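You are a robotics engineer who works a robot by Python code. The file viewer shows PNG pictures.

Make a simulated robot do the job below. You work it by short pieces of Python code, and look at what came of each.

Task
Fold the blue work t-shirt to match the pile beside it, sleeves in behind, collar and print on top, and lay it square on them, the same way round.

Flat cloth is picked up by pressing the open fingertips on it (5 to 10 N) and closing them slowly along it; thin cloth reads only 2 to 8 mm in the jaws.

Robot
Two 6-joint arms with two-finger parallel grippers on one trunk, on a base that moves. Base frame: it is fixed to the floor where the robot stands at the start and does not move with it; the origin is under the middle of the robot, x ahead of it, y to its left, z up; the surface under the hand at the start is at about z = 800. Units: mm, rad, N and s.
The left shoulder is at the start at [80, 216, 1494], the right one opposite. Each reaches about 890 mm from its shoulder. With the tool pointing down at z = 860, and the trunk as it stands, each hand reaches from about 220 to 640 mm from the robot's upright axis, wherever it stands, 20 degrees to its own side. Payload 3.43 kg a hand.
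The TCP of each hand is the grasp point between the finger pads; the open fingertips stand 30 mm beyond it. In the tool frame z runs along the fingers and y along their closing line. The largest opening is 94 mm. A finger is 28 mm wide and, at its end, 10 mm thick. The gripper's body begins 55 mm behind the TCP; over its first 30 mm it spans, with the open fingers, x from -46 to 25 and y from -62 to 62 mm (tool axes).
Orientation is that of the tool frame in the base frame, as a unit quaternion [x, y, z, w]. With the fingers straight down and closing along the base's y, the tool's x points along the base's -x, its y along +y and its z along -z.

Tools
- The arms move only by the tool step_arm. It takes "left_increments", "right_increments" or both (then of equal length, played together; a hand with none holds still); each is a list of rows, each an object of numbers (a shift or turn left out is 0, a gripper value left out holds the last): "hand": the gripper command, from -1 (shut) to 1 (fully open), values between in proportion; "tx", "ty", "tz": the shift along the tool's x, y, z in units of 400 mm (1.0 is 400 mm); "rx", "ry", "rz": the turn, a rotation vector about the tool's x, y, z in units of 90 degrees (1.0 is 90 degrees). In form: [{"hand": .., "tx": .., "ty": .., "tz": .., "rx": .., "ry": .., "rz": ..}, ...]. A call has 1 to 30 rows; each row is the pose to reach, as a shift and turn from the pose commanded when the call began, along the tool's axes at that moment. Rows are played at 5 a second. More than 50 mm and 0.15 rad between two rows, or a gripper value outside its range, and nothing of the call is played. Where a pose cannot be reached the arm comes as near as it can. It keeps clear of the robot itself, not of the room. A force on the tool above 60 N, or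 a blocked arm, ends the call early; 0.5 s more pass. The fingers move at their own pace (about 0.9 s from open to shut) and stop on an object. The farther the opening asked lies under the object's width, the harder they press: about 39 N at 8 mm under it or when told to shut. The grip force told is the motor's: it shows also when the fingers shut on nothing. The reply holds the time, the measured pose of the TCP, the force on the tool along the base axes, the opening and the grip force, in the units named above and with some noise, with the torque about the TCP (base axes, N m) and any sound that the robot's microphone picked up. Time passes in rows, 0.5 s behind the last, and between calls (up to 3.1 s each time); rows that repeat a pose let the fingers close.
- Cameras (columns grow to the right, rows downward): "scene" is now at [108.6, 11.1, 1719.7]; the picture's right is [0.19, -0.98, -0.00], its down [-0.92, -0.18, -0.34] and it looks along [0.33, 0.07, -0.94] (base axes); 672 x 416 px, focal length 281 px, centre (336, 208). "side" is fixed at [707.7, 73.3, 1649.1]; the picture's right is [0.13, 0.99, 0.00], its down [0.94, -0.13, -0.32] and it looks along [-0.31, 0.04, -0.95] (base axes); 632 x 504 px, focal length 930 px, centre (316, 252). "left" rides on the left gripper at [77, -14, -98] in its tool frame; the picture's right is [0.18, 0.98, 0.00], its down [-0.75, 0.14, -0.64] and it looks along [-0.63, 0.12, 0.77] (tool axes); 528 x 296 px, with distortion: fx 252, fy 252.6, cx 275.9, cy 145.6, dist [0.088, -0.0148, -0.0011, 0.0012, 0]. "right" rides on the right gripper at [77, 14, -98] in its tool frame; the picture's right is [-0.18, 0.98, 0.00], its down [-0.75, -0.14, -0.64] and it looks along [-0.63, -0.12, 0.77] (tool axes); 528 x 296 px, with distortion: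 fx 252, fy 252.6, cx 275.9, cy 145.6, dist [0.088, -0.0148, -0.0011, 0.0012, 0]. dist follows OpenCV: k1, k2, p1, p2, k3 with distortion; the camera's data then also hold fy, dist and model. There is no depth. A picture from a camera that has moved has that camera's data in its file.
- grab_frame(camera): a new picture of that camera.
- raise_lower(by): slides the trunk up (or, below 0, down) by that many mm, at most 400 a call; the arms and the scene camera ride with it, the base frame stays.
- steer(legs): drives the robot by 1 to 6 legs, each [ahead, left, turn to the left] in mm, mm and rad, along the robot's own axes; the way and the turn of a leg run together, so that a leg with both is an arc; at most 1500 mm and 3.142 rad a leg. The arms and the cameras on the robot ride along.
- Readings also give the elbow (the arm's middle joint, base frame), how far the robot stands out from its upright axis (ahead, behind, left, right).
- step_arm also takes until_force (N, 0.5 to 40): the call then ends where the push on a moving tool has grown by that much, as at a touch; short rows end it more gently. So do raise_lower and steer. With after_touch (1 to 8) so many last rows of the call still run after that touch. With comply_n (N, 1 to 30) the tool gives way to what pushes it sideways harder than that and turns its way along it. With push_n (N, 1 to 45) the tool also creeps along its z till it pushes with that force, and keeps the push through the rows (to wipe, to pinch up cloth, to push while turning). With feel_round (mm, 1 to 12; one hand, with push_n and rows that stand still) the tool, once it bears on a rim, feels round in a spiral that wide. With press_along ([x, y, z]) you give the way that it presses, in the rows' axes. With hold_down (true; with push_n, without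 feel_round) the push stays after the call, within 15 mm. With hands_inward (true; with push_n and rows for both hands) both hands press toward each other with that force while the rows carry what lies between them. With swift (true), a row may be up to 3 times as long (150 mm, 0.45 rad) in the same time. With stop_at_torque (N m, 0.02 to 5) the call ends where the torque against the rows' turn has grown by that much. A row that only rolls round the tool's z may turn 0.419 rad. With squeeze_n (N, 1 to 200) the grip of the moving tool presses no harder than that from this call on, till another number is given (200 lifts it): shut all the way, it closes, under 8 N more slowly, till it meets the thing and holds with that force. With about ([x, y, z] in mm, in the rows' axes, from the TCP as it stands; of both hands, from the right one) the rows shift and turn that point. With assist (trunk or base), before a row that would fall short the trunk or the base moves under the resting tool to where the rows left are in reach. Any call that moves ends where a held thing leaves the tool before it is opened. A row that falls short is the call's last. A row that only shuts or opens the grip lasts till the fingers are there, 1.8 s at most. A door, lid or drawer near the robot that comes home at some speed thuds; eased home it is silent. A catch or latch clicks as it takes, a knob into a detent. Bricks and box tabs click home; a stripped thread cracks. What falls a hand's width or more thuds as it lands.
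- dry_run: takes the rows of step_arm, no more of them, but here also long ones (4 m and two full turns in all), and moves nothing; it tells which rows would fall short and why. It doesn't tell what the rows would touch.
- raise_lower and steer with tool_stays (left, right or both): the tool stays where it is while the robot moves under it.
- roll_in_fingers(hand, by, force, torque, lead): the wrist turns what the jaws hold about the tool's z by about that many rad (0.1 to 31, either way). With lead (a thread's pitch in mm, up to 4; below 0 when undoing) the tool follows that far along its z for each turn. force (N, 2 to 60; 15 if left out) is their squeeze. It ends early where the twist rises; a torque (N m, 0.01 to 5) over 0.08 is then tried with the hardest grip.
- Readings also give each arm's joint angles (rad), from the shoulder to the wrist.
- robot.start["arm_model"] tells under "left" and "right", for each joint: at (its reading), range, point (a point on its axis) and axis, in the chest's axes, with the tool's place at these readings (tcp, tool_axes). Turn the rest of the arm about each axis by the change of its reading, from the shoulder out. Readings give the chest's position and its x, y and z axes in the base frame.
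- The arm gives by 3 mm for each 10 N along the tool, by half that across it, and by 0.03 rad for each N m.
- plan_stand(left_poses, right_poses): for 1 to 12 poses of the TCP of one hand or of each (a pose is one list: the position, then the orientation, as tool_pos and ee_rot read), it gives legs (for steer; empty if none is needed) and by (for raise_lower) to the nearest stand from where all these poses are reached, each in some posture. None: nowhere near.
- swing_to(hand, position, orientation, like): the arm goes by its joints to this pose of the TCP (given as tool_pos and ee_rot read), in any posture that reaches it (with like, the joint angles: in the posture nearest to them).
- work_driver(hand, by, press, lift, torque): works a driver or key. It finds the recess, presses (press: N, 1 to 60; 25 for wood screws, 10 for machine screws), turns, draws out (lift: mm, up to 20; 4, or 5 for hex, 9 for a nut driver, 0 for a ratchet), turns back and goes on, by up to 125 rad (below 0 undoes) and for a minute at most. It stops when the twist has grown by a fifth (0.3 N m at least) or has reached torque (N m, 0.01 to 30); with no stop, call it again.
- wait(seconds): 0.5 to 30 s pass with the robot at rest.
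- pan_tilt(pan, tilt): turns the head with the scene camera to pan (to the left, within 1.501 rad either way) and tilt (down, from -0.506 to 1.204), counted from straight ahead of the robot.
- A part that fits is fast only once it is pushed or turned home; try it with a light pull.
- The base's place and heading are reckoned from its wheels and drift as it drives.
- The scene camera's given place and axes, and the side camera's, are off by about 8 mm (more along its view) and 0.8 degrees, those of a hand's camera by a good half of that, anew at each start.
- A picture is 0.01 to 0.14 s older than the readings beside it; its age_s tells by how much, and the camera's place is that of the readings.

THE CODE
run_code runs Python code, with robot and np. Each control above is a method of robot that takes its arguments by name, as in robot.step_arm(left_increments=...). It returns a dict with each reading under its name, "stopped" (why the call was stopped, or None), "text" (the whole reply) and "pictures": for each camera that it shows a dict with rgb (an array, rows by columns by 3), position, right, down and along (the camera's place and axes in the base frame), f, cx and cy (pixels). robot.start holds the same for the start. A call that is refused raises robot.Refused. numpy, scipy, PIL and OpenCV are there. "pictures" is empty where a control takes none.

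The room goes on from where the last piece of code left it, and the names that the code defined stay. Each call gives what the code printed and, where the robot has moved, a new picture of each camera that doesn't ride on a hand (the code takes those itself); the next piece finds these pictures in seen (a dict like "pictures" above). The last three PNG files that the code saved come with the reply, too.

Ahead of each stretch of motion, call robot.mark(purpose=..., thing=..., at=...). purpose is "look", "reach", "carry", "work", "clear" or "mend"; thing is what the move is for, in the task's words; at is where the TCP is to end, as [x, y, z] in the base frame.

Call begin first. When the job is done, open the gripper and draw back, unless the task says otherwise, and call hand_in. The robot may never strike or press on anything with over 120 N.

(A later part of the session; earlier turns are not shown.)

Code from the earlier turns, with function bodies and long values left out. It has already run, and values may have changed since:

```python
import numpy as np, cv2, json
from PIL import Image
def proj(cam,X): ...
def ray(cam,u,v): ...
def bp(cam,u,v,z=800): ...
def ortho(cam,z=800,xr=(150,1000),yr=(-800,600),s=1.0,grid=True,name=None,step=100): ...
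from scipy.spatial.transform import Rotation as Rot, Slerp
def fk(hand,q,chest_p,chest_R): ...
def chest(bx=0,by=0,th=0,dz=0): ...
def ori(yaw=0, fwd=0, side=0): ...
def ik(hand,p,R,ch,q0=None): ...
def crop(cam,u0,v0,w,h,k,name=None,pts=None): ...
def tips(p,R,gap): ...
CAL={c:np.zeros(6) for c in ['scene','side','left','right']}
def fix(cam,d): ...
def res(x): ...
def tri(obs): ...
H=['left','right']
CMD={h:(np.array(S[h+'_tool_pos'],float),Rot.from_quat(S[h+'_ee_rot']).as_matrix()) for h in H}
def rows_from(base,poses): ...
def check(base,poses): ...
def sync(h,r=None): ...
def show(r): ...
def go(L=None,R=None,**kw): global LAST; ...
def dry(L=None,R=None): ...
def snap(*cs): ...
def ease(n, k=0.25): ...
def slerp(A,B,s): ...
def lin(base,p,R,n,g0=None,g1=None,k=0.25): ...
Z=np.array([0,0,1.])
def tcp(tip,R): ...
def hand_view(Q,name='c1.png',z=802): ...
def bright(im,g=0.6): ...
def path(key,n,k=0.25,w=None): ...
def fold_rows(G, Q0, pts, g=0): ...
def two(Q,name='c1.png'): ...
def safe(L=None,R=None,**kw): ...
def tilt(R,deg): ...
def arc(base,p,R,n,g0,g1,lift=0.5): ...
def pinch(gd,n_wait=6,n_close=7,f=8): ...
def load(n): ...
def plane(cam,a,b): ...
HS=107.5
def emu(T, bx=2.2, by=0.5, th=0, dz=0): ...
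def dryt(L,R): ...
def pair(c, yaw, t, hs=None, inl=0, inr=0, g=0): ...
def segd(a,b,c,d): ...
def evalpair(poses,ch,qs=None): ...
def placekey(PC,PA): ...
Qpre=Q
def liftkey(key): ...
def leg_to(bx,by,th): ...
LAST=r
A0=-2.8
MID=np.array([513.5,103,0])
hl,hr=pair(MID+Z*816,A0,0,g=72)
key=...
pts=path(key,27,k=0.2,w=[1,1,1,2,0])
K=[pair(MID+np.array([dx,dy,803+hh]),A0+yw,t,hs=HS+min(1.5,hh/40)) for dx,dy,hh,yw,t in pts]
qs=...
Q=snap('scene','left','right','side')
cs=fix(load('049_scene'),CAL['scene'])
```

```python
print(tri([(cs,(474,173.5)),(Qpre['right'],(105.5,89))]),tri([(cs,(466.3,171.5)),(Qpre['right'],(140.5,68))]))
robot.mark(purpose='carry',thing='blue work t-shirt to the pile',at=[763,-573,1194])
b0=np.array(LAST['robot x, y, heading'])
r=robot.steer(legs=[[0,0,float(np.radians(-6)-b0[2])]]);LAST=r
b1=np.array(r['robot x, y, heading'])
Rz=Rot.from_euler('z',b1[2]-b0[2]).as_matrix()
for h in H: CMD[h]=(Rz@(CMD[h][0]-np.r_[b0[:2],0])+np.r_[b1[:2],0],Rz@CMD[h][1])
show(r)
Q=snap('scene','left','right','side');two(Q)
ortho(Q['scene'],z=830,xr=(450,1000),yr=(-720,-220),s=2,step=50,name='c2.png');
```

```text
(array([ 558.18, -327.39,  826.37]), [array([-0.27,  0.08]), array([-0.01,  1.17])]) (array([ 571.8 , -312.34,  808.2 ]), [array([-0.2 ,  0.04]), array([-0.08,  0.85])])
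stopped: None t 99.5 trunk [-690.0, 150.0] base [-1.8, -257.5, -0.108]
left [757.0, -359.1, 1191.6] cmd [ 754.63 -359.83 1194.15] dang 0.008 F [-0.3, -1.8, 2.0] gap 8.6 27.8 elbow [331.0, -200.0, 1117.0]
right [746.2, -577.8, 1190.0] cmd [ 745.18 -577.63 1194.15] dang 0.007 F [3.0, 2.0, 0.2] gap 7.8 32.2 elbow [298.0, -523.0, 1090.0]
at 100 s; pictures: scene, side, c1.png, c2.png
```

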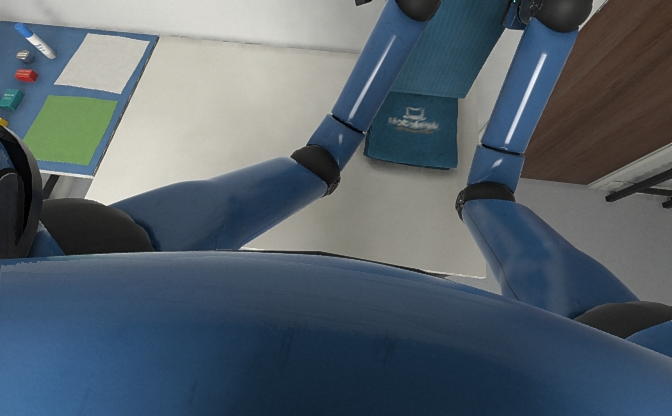

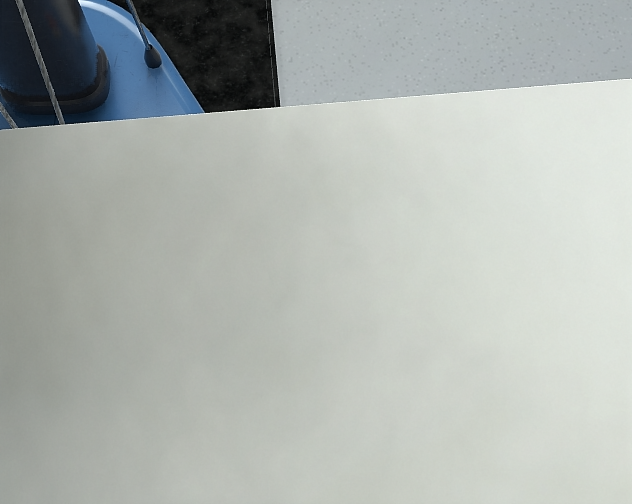

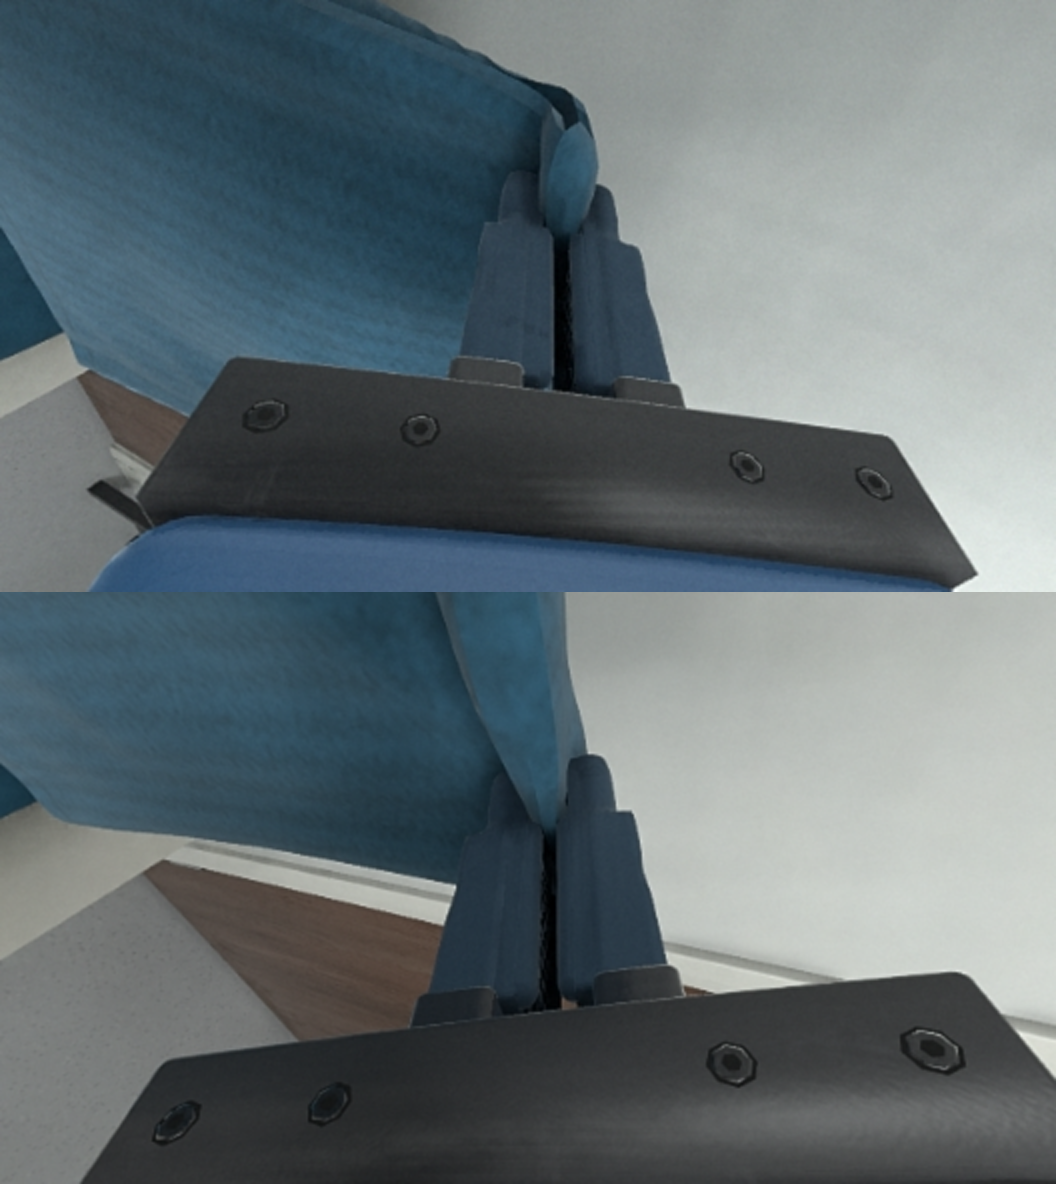

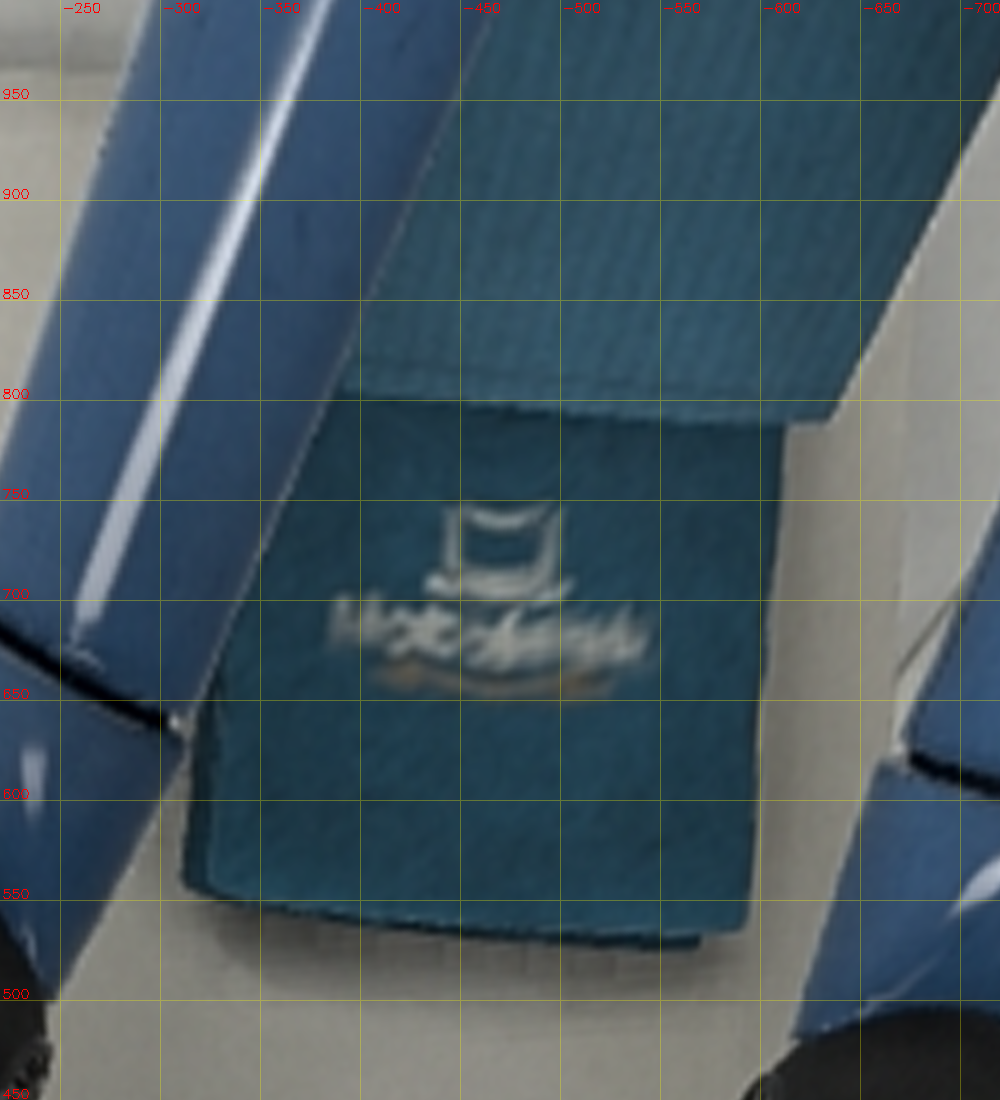

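```python
PC=np.array([541,-453.,0]);PA=-2.4
e=Rot.from_euler('z',PA,degrees=True).apply([1,0,0]);n=Rot.from_euler('z',PA,degrees=True).apply([0,1,0])
for h in H:
    CMD[h]=(np.array(LAST[h+'_tool_pos'])+np.array([2.2,0.3,2.0 if h=='left' else 3.5]),CMD[h][1])
tipc=np.mean([CMD[h][0]+30*CMD[h][1][:,2] for h in H],axis=0);d0=(tipc-PC)@e;s0=(tipc-PC)@n;print(tipc,d0,s0)
def prow(pts,g=0): return [pair(PC+e*d+n*s_+Z*(828+hh),PA-90,t,hs=HS+1.2,g=g) for d,s_,hh,t in pts]
key=[(d0,s0,tipc[2]-828,64),(320,-2,350,66),(366,0,334,68),(370,0,315,68),(358,0,299,67),(315,0,274,66),(250,0,216,64),(150,0,120,61),(85,0,66,59),(30,0,24,57)]
p1=path(key,36,k=0.15,w=[1,1,1,0])
K=prow(p1)
print(p1.round())
Ka=prow(path(key[:4],10,k=0.35,w=[1,1,1,0]));Kb=prow(path(key[3:],24,k=0.25,w=[1,1,1,0]))
KK=prow(path(key,30,k=0.15,w=[1,1,1,0]))
print(dryt([k[0] for k in KK],[k[1] for k in KK]))
```

```text
[ 780.74 -469.32 1180.4 ] 240.21154727145438 -6.264786935335483
[[244.  -6. 352.  64.]
 [252.  -6. 352.  64.]
 [264.  -5. 352.  64.]
 [278.  -4. 352.  65.]
 [296.  -3. 351.  65.]
 [314.  -2. 350.  66.]
 [334.  -1. 348.  67.]
 [355.  -0. 342.  68.]
 [367.   0. 333.  68.]
 [370.   0. 314.  68.]
 [358.   0. 299.  67.]
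 [343.   0. 289.  67.]
 [326.   0. 280.  66.]
 [310.   0. 270.  66.]
 [295.   0. 259.  65.]
 [281.   0. 246.  65.]
 [268.   0. 233.  65.]
 [254.   0. 220.  64.]
 [240.   0. 207.  64.]
 [227.   0. 194.  63.]
 [213.   0. 181.  63.]
 [200.   0. 168.  63.]
 [187.   0. 154.  62.]
 [173.   0. 141.  62.]
 [159.   0. 129.  61.]
 [146.   0. 116.  61.]
 [131.   0. 104.  60.]
 [117.   0.  92.  60.]
 [102.   0.  80.  60.]
 [ 88.   0.  68.  59.]
 [ 73.   0.  57.  59.]
 [ 59.   0.  46.  58.]
 [ 48.   0.  37.  58.]
 [ 39.   0.  31.  57.]
 [ 33.   0.  26.  57.]
 [ 30.   0.  24.  57.]]
every row is in reach
at 101 s; pictures: scene, side
```

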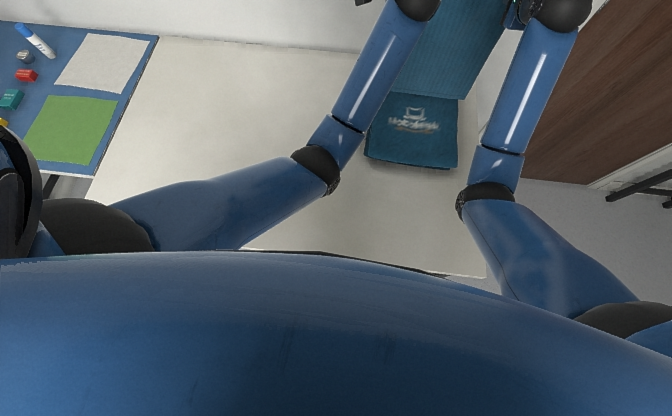

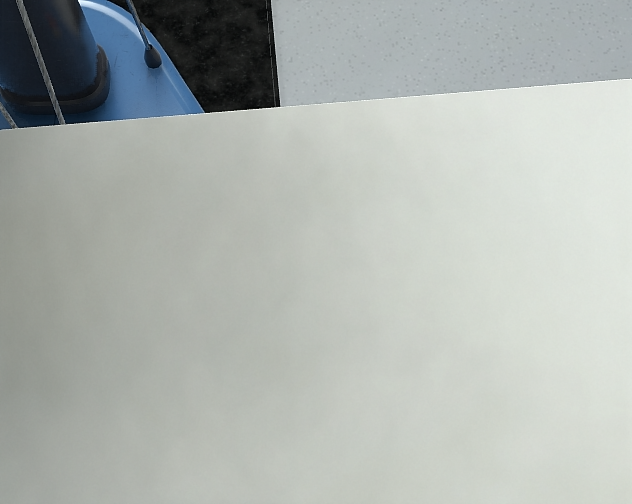

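```python
robot.mark(purpose='carry',thing='blue work t-shirt onto the pile',at=[545,-562,868])
Ka=prow(path(key[:3]+[(370,0,318,68)],11,k=0.35,w=[1,1,1,0]))
r=safe([k[0] for k in Ka],[k[1] for k in Ka])
Q=snap('scene','left','right');two(Q)
ortho(Q['scene'],z=830,xr=(450,1000),yr=(-720,-220),s=2,step=50,name='c2.png');
```

```text
[(np.float64(20.3), 0.016), (np.float64(20.3), 0.016)]
every row is in reach
stopped: None t 104.6 trunk [-690.0, 150.0] base [-1.8, -257.5, -0.108]
left [884.6, -361.4, 1156.0] cmd [ 887.44 -358.72 1157.24] dang 0.007 F [-0.8, -1.4, 4.2] gap 8.6 27.8 elbow [397.0, -204.0, 1208.0]
right [875.2, -578.2, 1153.3] cmd [ 878.33 -575.93 1157.24] dang 0.007 F [1.8, 4.6, 1.0] gap 7.8 32.7 elbow [362.0, -523.0, 1165.0]
left joints allow a turn about the tool's z of: [2.094, -3.84]
right joints allow a turn about the tool's z of: [1.571, -4.363]
at 105 s; pictures: scene, side, c1.png, c2.png
```

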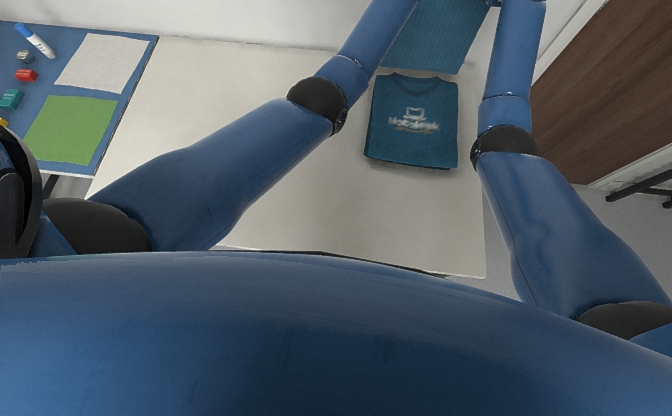

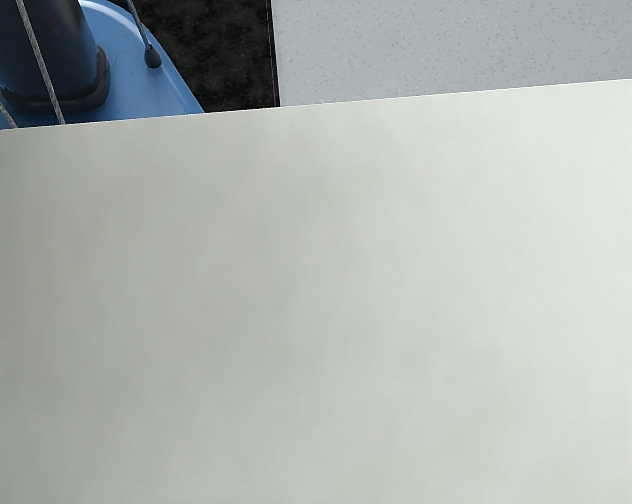

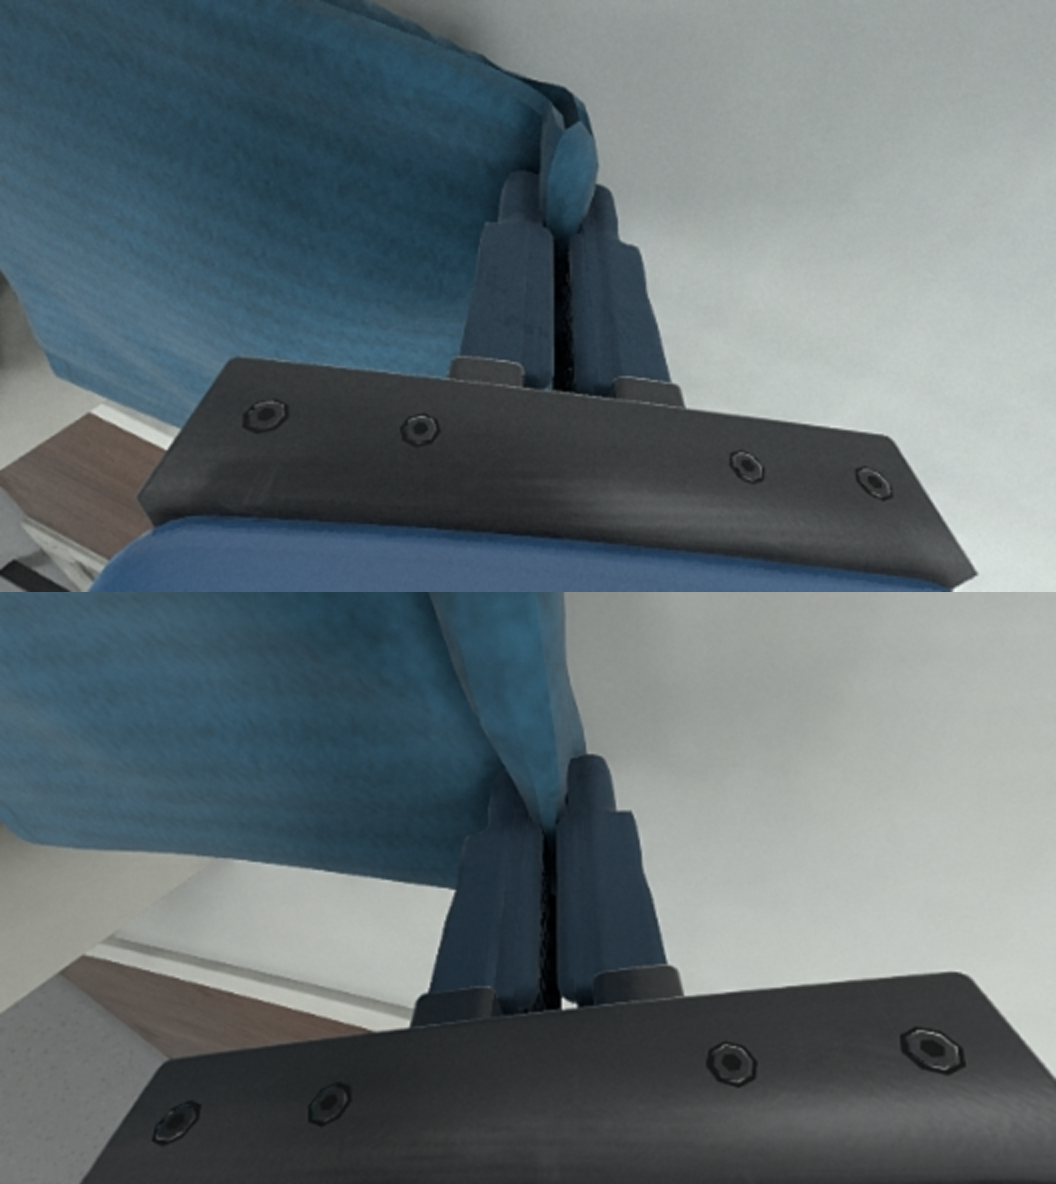

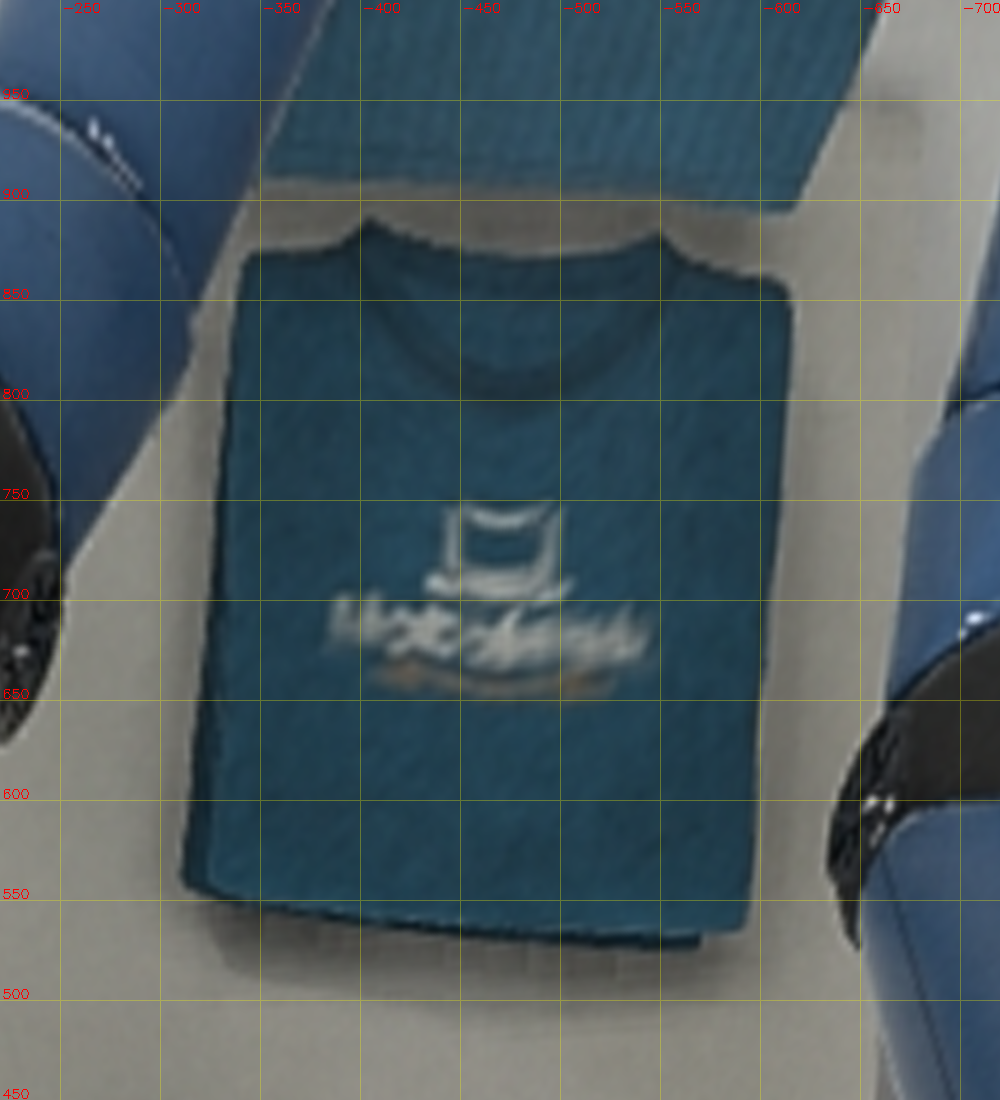

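```python
PC=np.array([541,-453.5,0]);PA=-3.3
e=Rot.from_euler('z',PA,degrees=True).apply([1,0,0]);n=Rot.from_euler('z',PA,degrees=True).apply([0,1,0])
key=[(370,6,318,68),(358,0,300,67),(315,-1,274,66),(250,0,216,64),(150,0,120,61),(85,0,66,59),(32,0,25,57)]
Kb=prow(path(key,26,k=0.22,w=[1,1,1,0]))
r=safe([k[0] for k in Kb],[k[1] for k in Kb])
Q=snap('scene','left','right');two(Q)
ortho(Q['scene'],z=840,xr=(450,1000),yr=(-720,-220),s=2,step=50,name='c2.png');
```

```text
[(np.float64(20.8), 0.016), (np.float64(20.8), 0.016)]
every row is in reach
stopped: None t 110.9 trunk [-690.0, 150.0] base [-1.7, -257.5, -0.108]
left [551.5, -344.9, 868.2] cmd [ 554.09 -345.37  869.34] dang 0.006 F [0.3, -3.9, 5.3] gap 8.6 27.4 elbow [149.0, -101.0, 1001.0]
right [539.0, -562.0, 867.1] cmd [ 541.57 -562.41  869.34] dang 0.011 F [3.2, 2.4, 5.5] gap 7.8 31.9 elbow [43.0, -477.0, 995.0]
left joints allow a turn about the tool's z of: [2.443, -3.491]
right joints allow a turn about the tool's z of: [1.571, -4.189]
at 111 s; pictures: scene, side, c1.png, c2.png
```

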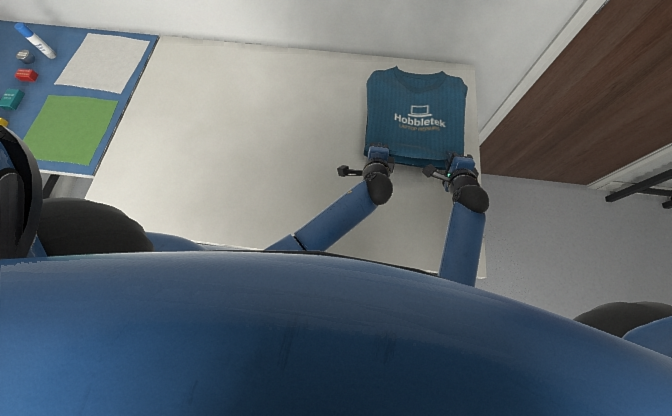

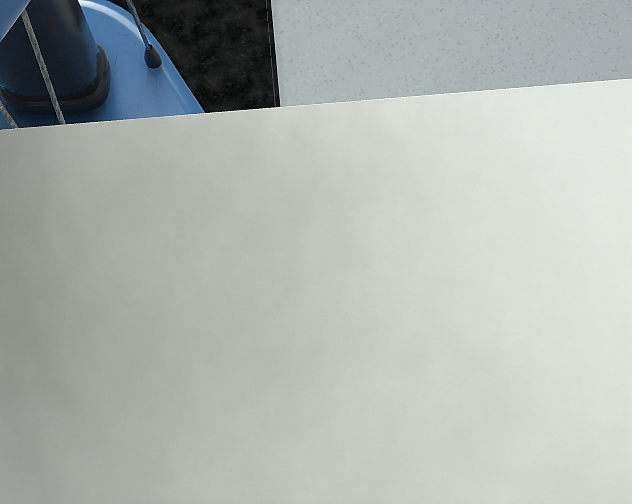

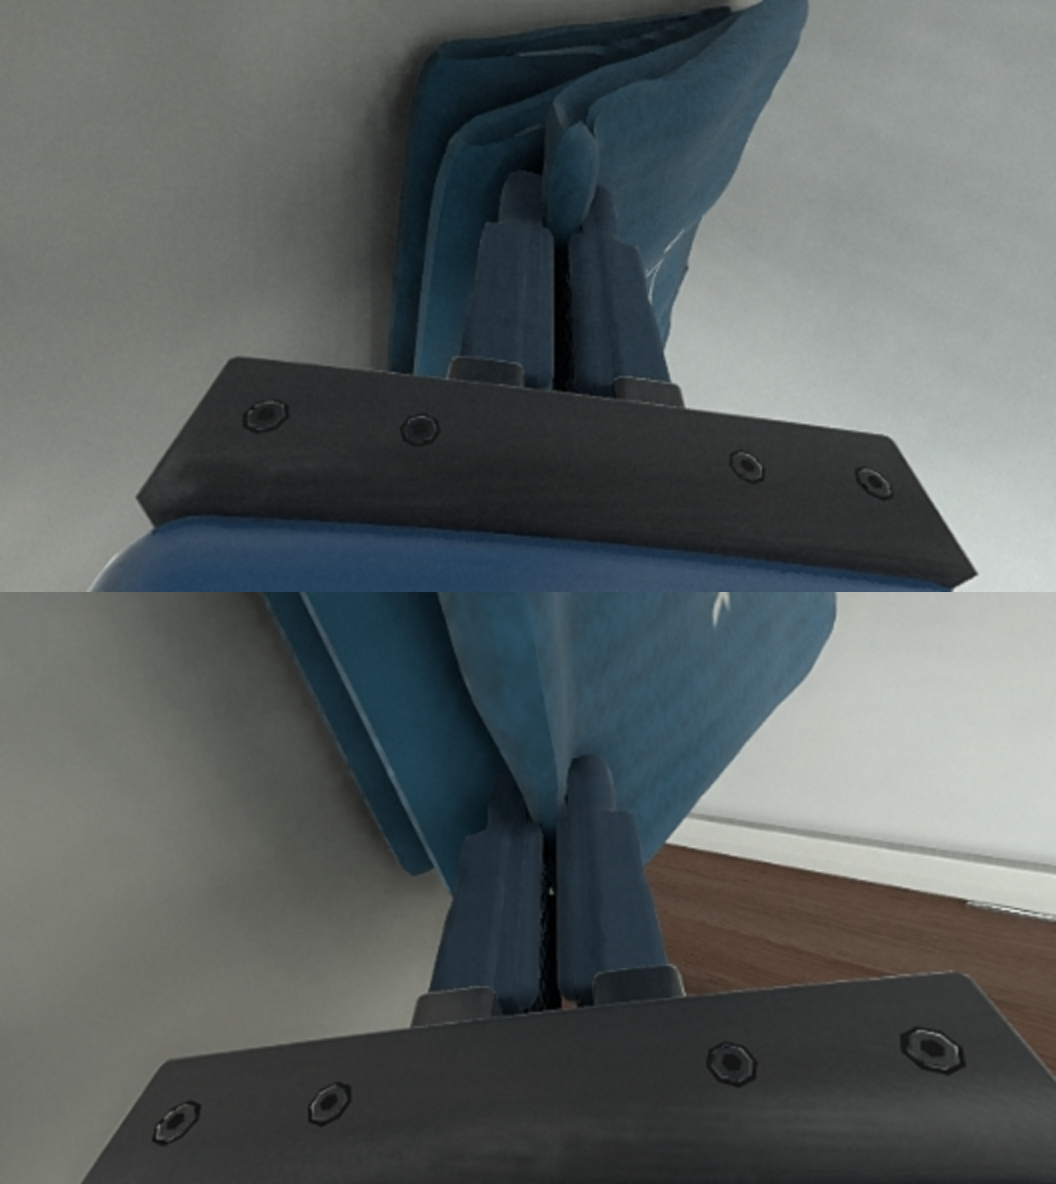

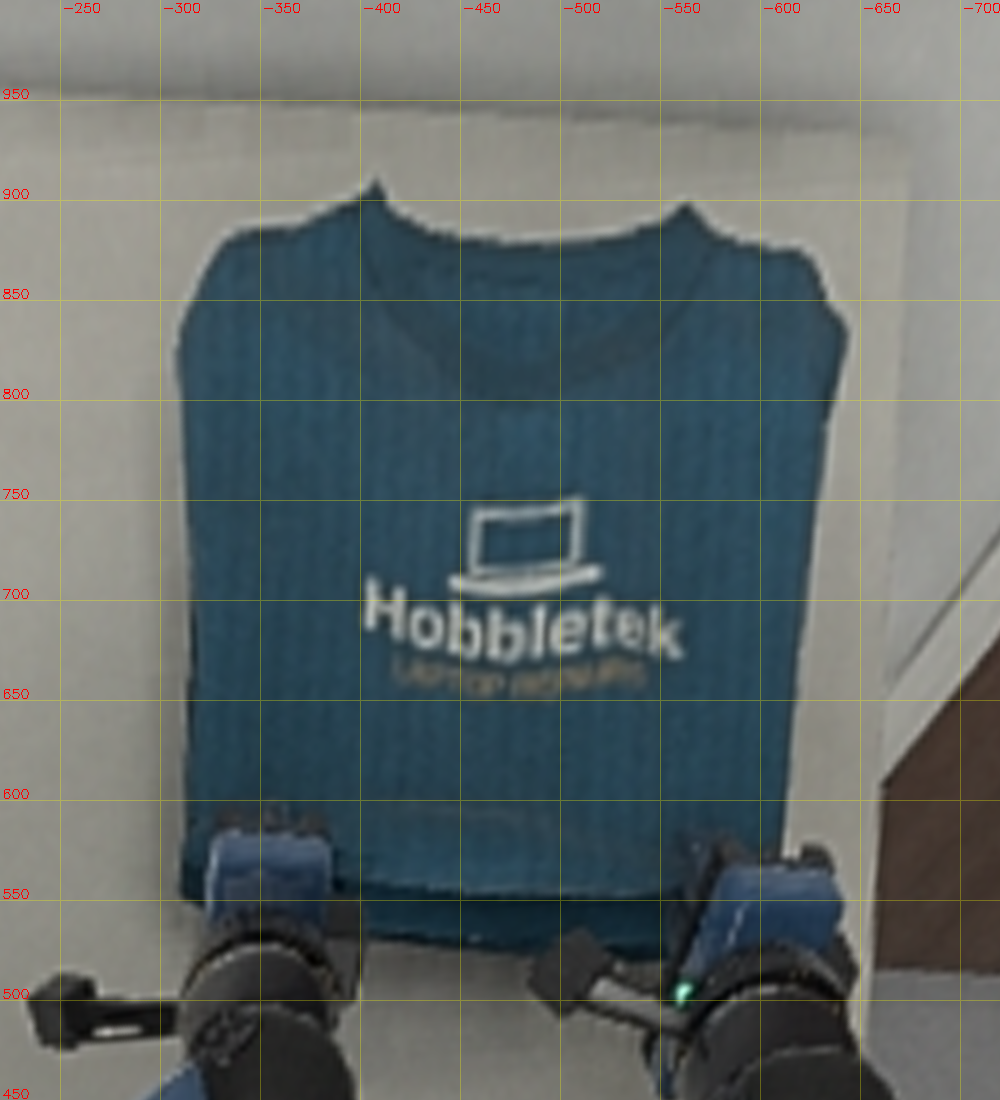

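```python
Q=snap('scene','left','right');Qh=Q
Image.fromarray(bright(crop(Q['scene'],345,50,150,135,9),0.7)).save('c1.png')
Image.fromarray(bright(crop(Q['left'],180,0,250,190,6),0.55)).save('c2.png')
Image.fromarray(bright(crop(Q['right'],120,0,320,170,5),0.6)).save('c3.png')
```

```text
at 111 s; pictures: c1.png, c2.png, c3.png
```

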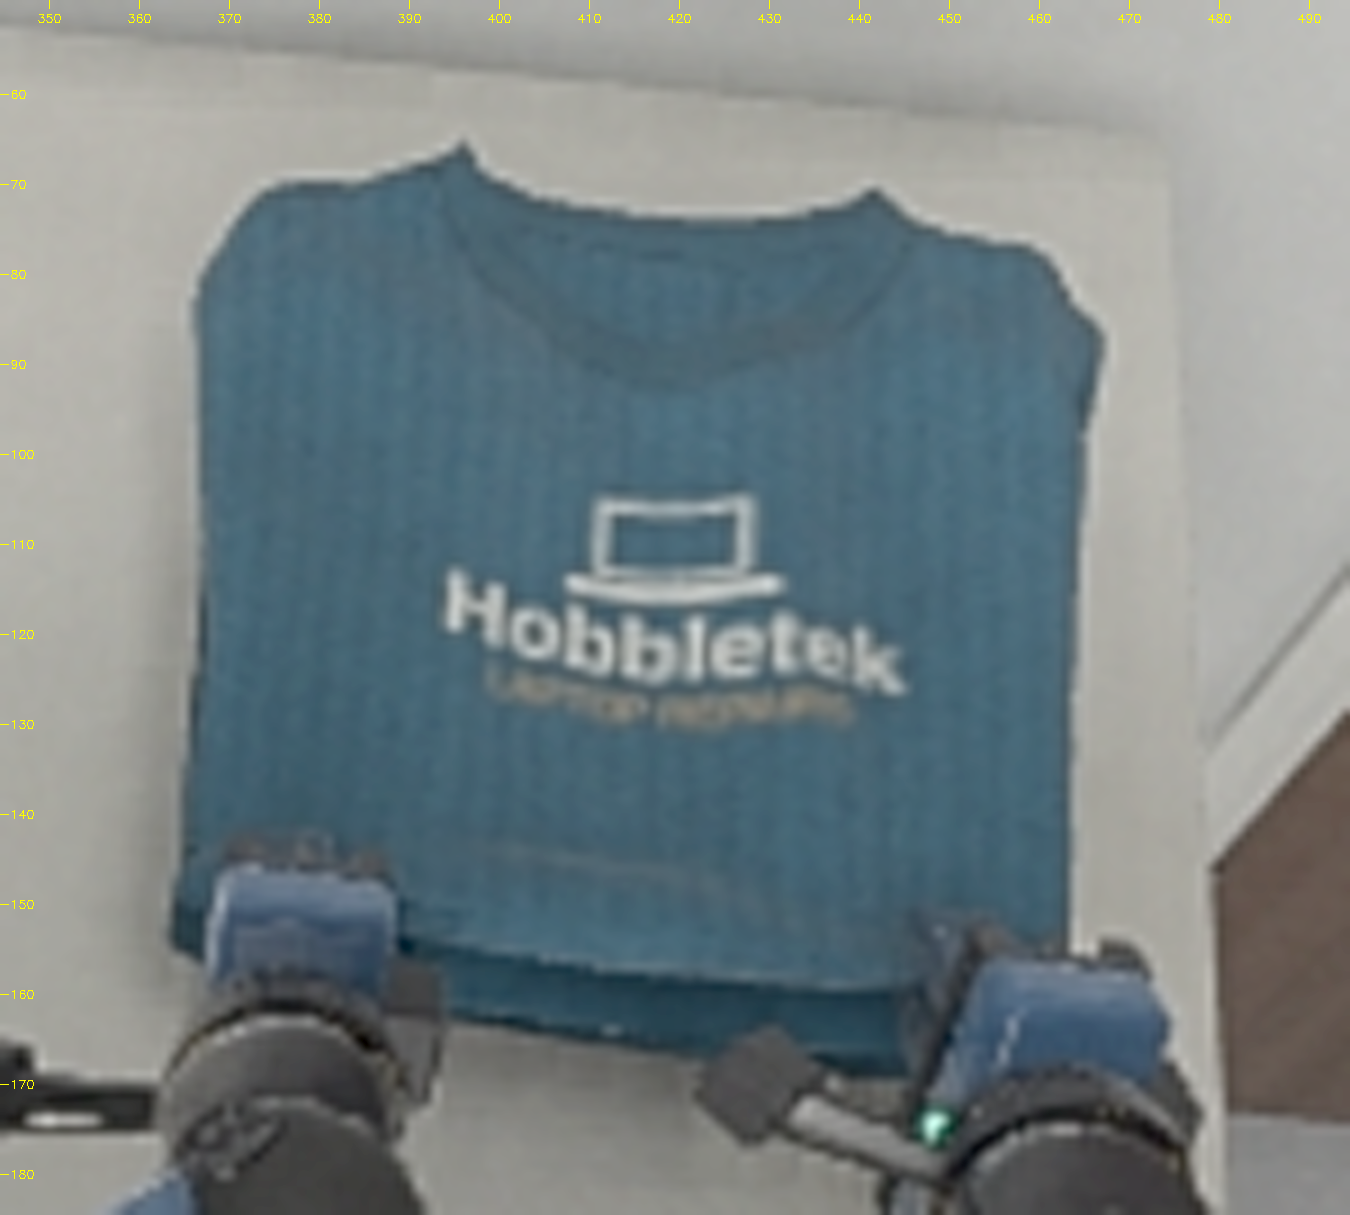

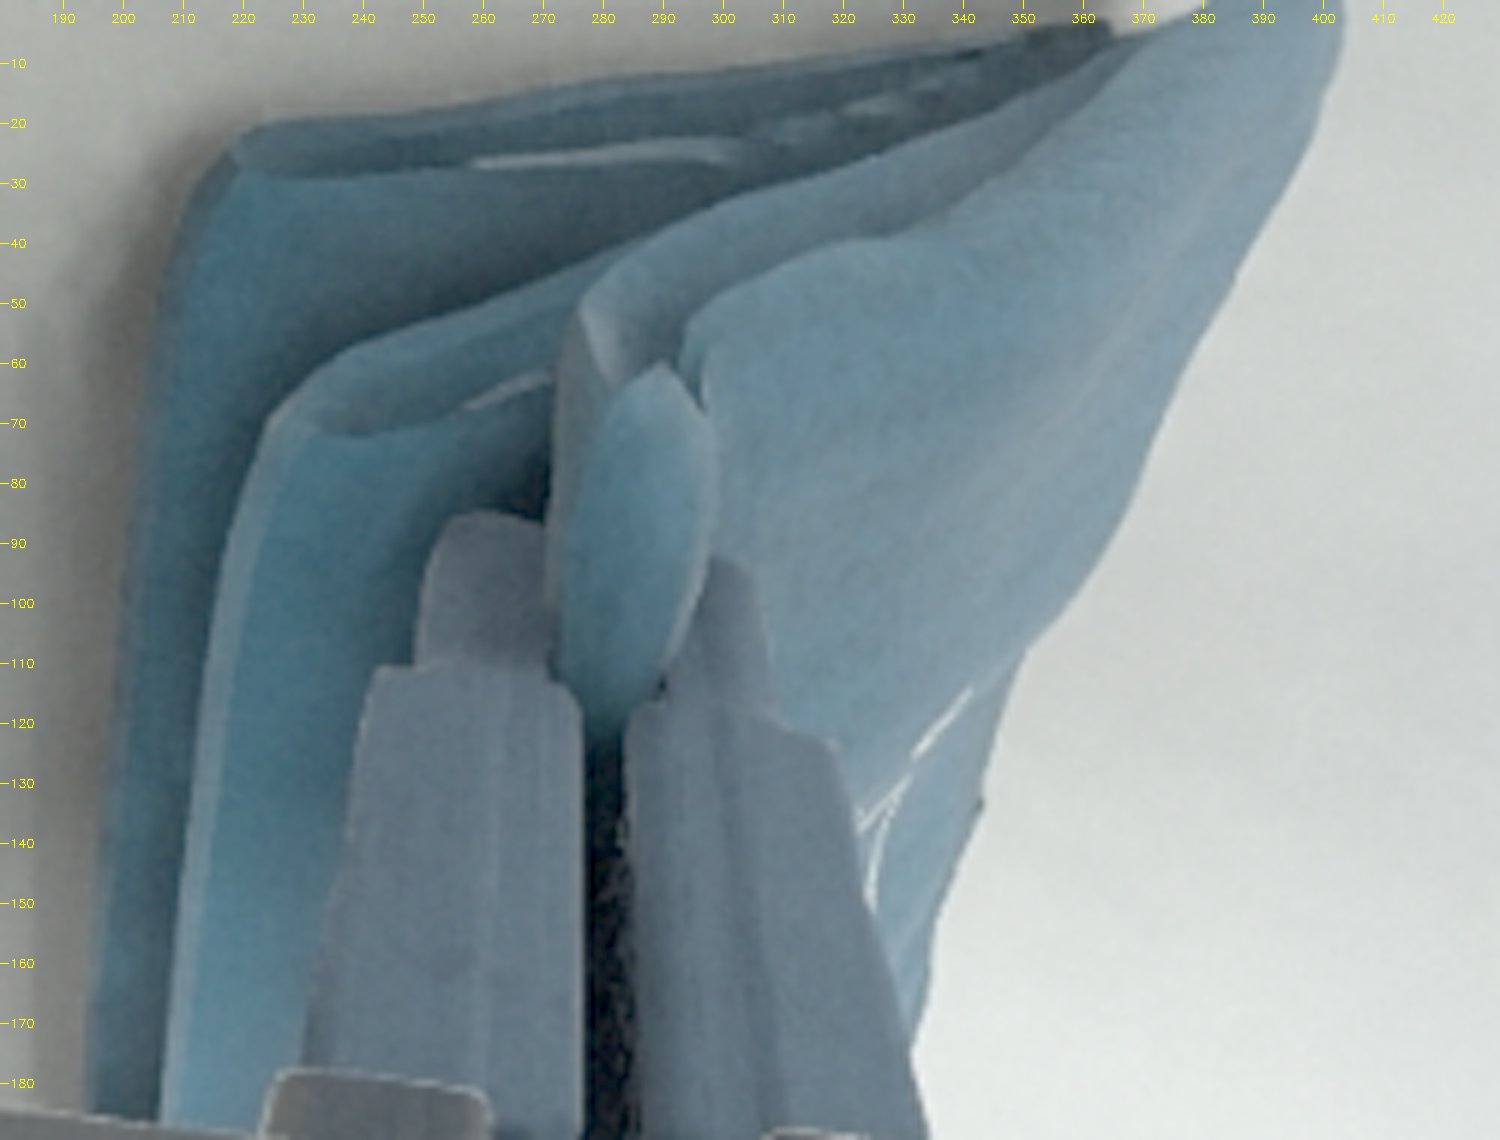

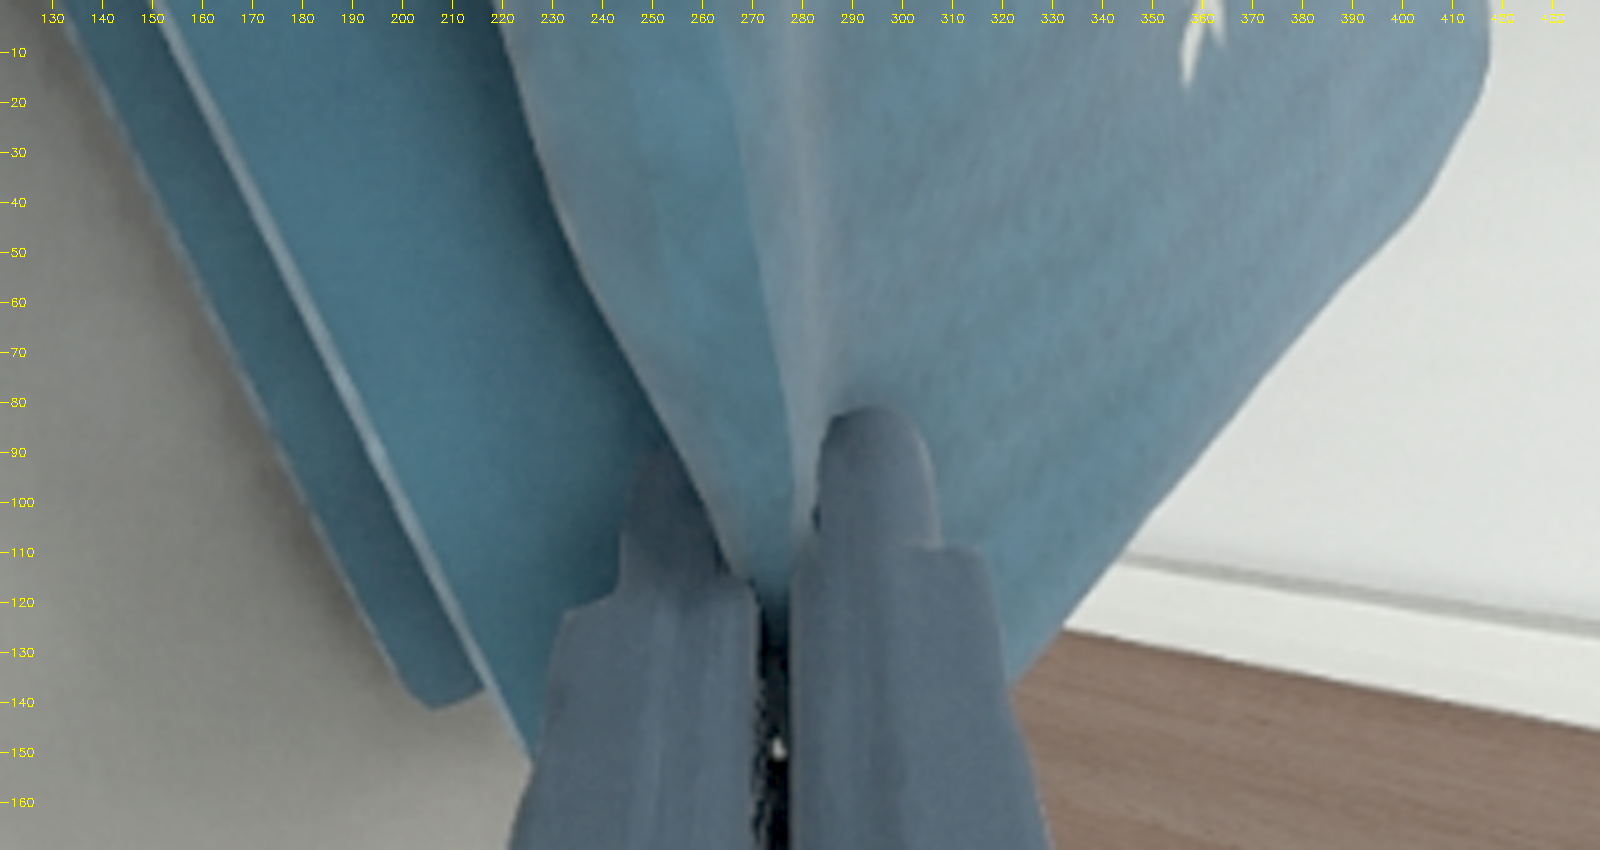

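```python
print('collar R',tri([(Q['scene'],(441.5,70.5)),(Q['left'],(343.3,133.5))]))
print('H top',tri([(Q['scene'],(395,113.5)),(Q['left'],(341,114.5))]))
print('H bot',tri([(Q['scene'],(394.5,119.5)),(Q['left'],(332,125))]))
print('k end',tri([(Q['scene'],(445,126)),(Q['right'],(357,17))]))
print('sh R',tri([(Q['scene'],(459,77)),(Q['right'],(417,12))]),tri([(Q['scene'],(467,87)),(Q['right'],(402,42))]))
print('sh L',tri([(Q['scene'],(374,70.5)),(Q['left'],(403.5,3))]))
for z in (840,850,860):
    print(z,[bp(Q['scene'],*uv,z)[:2] for uv in [(366.3,82),(467.3,87),(367.3,110),(464.3,110),(365.5,140),(463.3,145)]])
```

```text
collar R (array([ 886.21, -559.94,  849.33]), [array([0.45, 0.49]), array([ 0.84, -0.8 ])])
H top (array([ 685.81, -399.66,  868.12]), [array([0.12, 0.1 ]), array([ 0.32, -0.34])])
H bot (array([ 662.46, -398.54,  868.77]), [array([0.27, 0.28]), array([ 0.91, -0.89])])
k end (array([ 656.87, -552.95,  861.33]), [array([0.12, 0.02]), array([-0.03, -0.58])])
sh R (array([ 844.76, -613.93,  867.03]), [array([2.32, 0.49]), array([ 0.74, -7.11])]) (array([ 809.8 , -636.21,  862.41]), [array([1.54, 0.51]), array([ 0.67, -4.61])])
sh L (array([ 868.32, -331.34,  852.21]), [array([-0.17, -0.05]), array([-0.33,  0.56])])
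840 [array([ 829.31, -308.89]), array([ 833.49, -644.07]), array([ 715.85, -316.28]), array([ 739.15, -626.62]), array([ 603.5 , -314.76]), array([ 608.01, -613.06])]
850 [array([ 819.6 , -308.22]), array([ 823.72, -638.87]), array([ 707.67, -315.5 ]), array([ 730.65, -621.65]), array([ 596.84, -314.  ]), array([ 601.28, -608.28])]
860 [array([ 809.89, -307.54]), array([ 813.95, -633.67]), array([ 699.49, -314.73]), array([ 722.16, -616.68]), array([ 590.18, -313.24]), array([ 594.56, -603.5 ])]
at 111 s; pictures: none, as the robot has not moved
```

```python
robot.mark(purpose='clear',thing='blue work t-shirt, let go on the pile',at=[455,-557,935])
pts=[(31,0,25,57),(31,0,27,57),(29,0,28,57),(20,0,29,57),(5,0,31,57),(-12,0,35,56),(-28,0,44,55),(-42,0,58,53),(-52,0,74,51),(-56,0,85,50)]
gs=[20,30,32,32,32,34,38,44,50,54]
K=[pair(PC+e*d+Z*(828+hh),PA-90,t,hs=HS+1.2,g=g) for (d,s_,hh,t),g in zip(pts,gs)]
r=safe([k[0] for k in K],[k[1] for k in K])
Q=snap('scene','left','right');two(Q)
ortho(Q['scene'],z=852,xr=(450,1000),yr=(-720,-220),s=2,step=50,name='c2.png');
```

```text
[(np.float64(20.0), 0.035), (np.float64(20.0), 0.035)]
every row is in reach
stopped: None t 114.3 trunk [-690.0, 150.0] base [-1.8, -257.5, -0.108]
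left [466.0, -339.3, 929.6] cmd [ 468.41 -340.43  932.28] dang 0.007 F [0.3, -1.7, 3.0] gap 53.8 0.0 elbow [117.0, -72.0, 996.0]
right [453.6, -557.0, 928.2] cmd [ 455.89 -557.47  932.28] dang 0.006 F [1.5, 0.8, 0.7] gap 53.8 0.1 elbow [-18.0, -459.0, 1003.0]
left joints allow a turn about the tool's z of: [2.269, -3.665]
right joints allow a turn about the tool's z of: [1.571, -4.363]
at 114 s; pictures: scene, side, c1.png, c2.png
```

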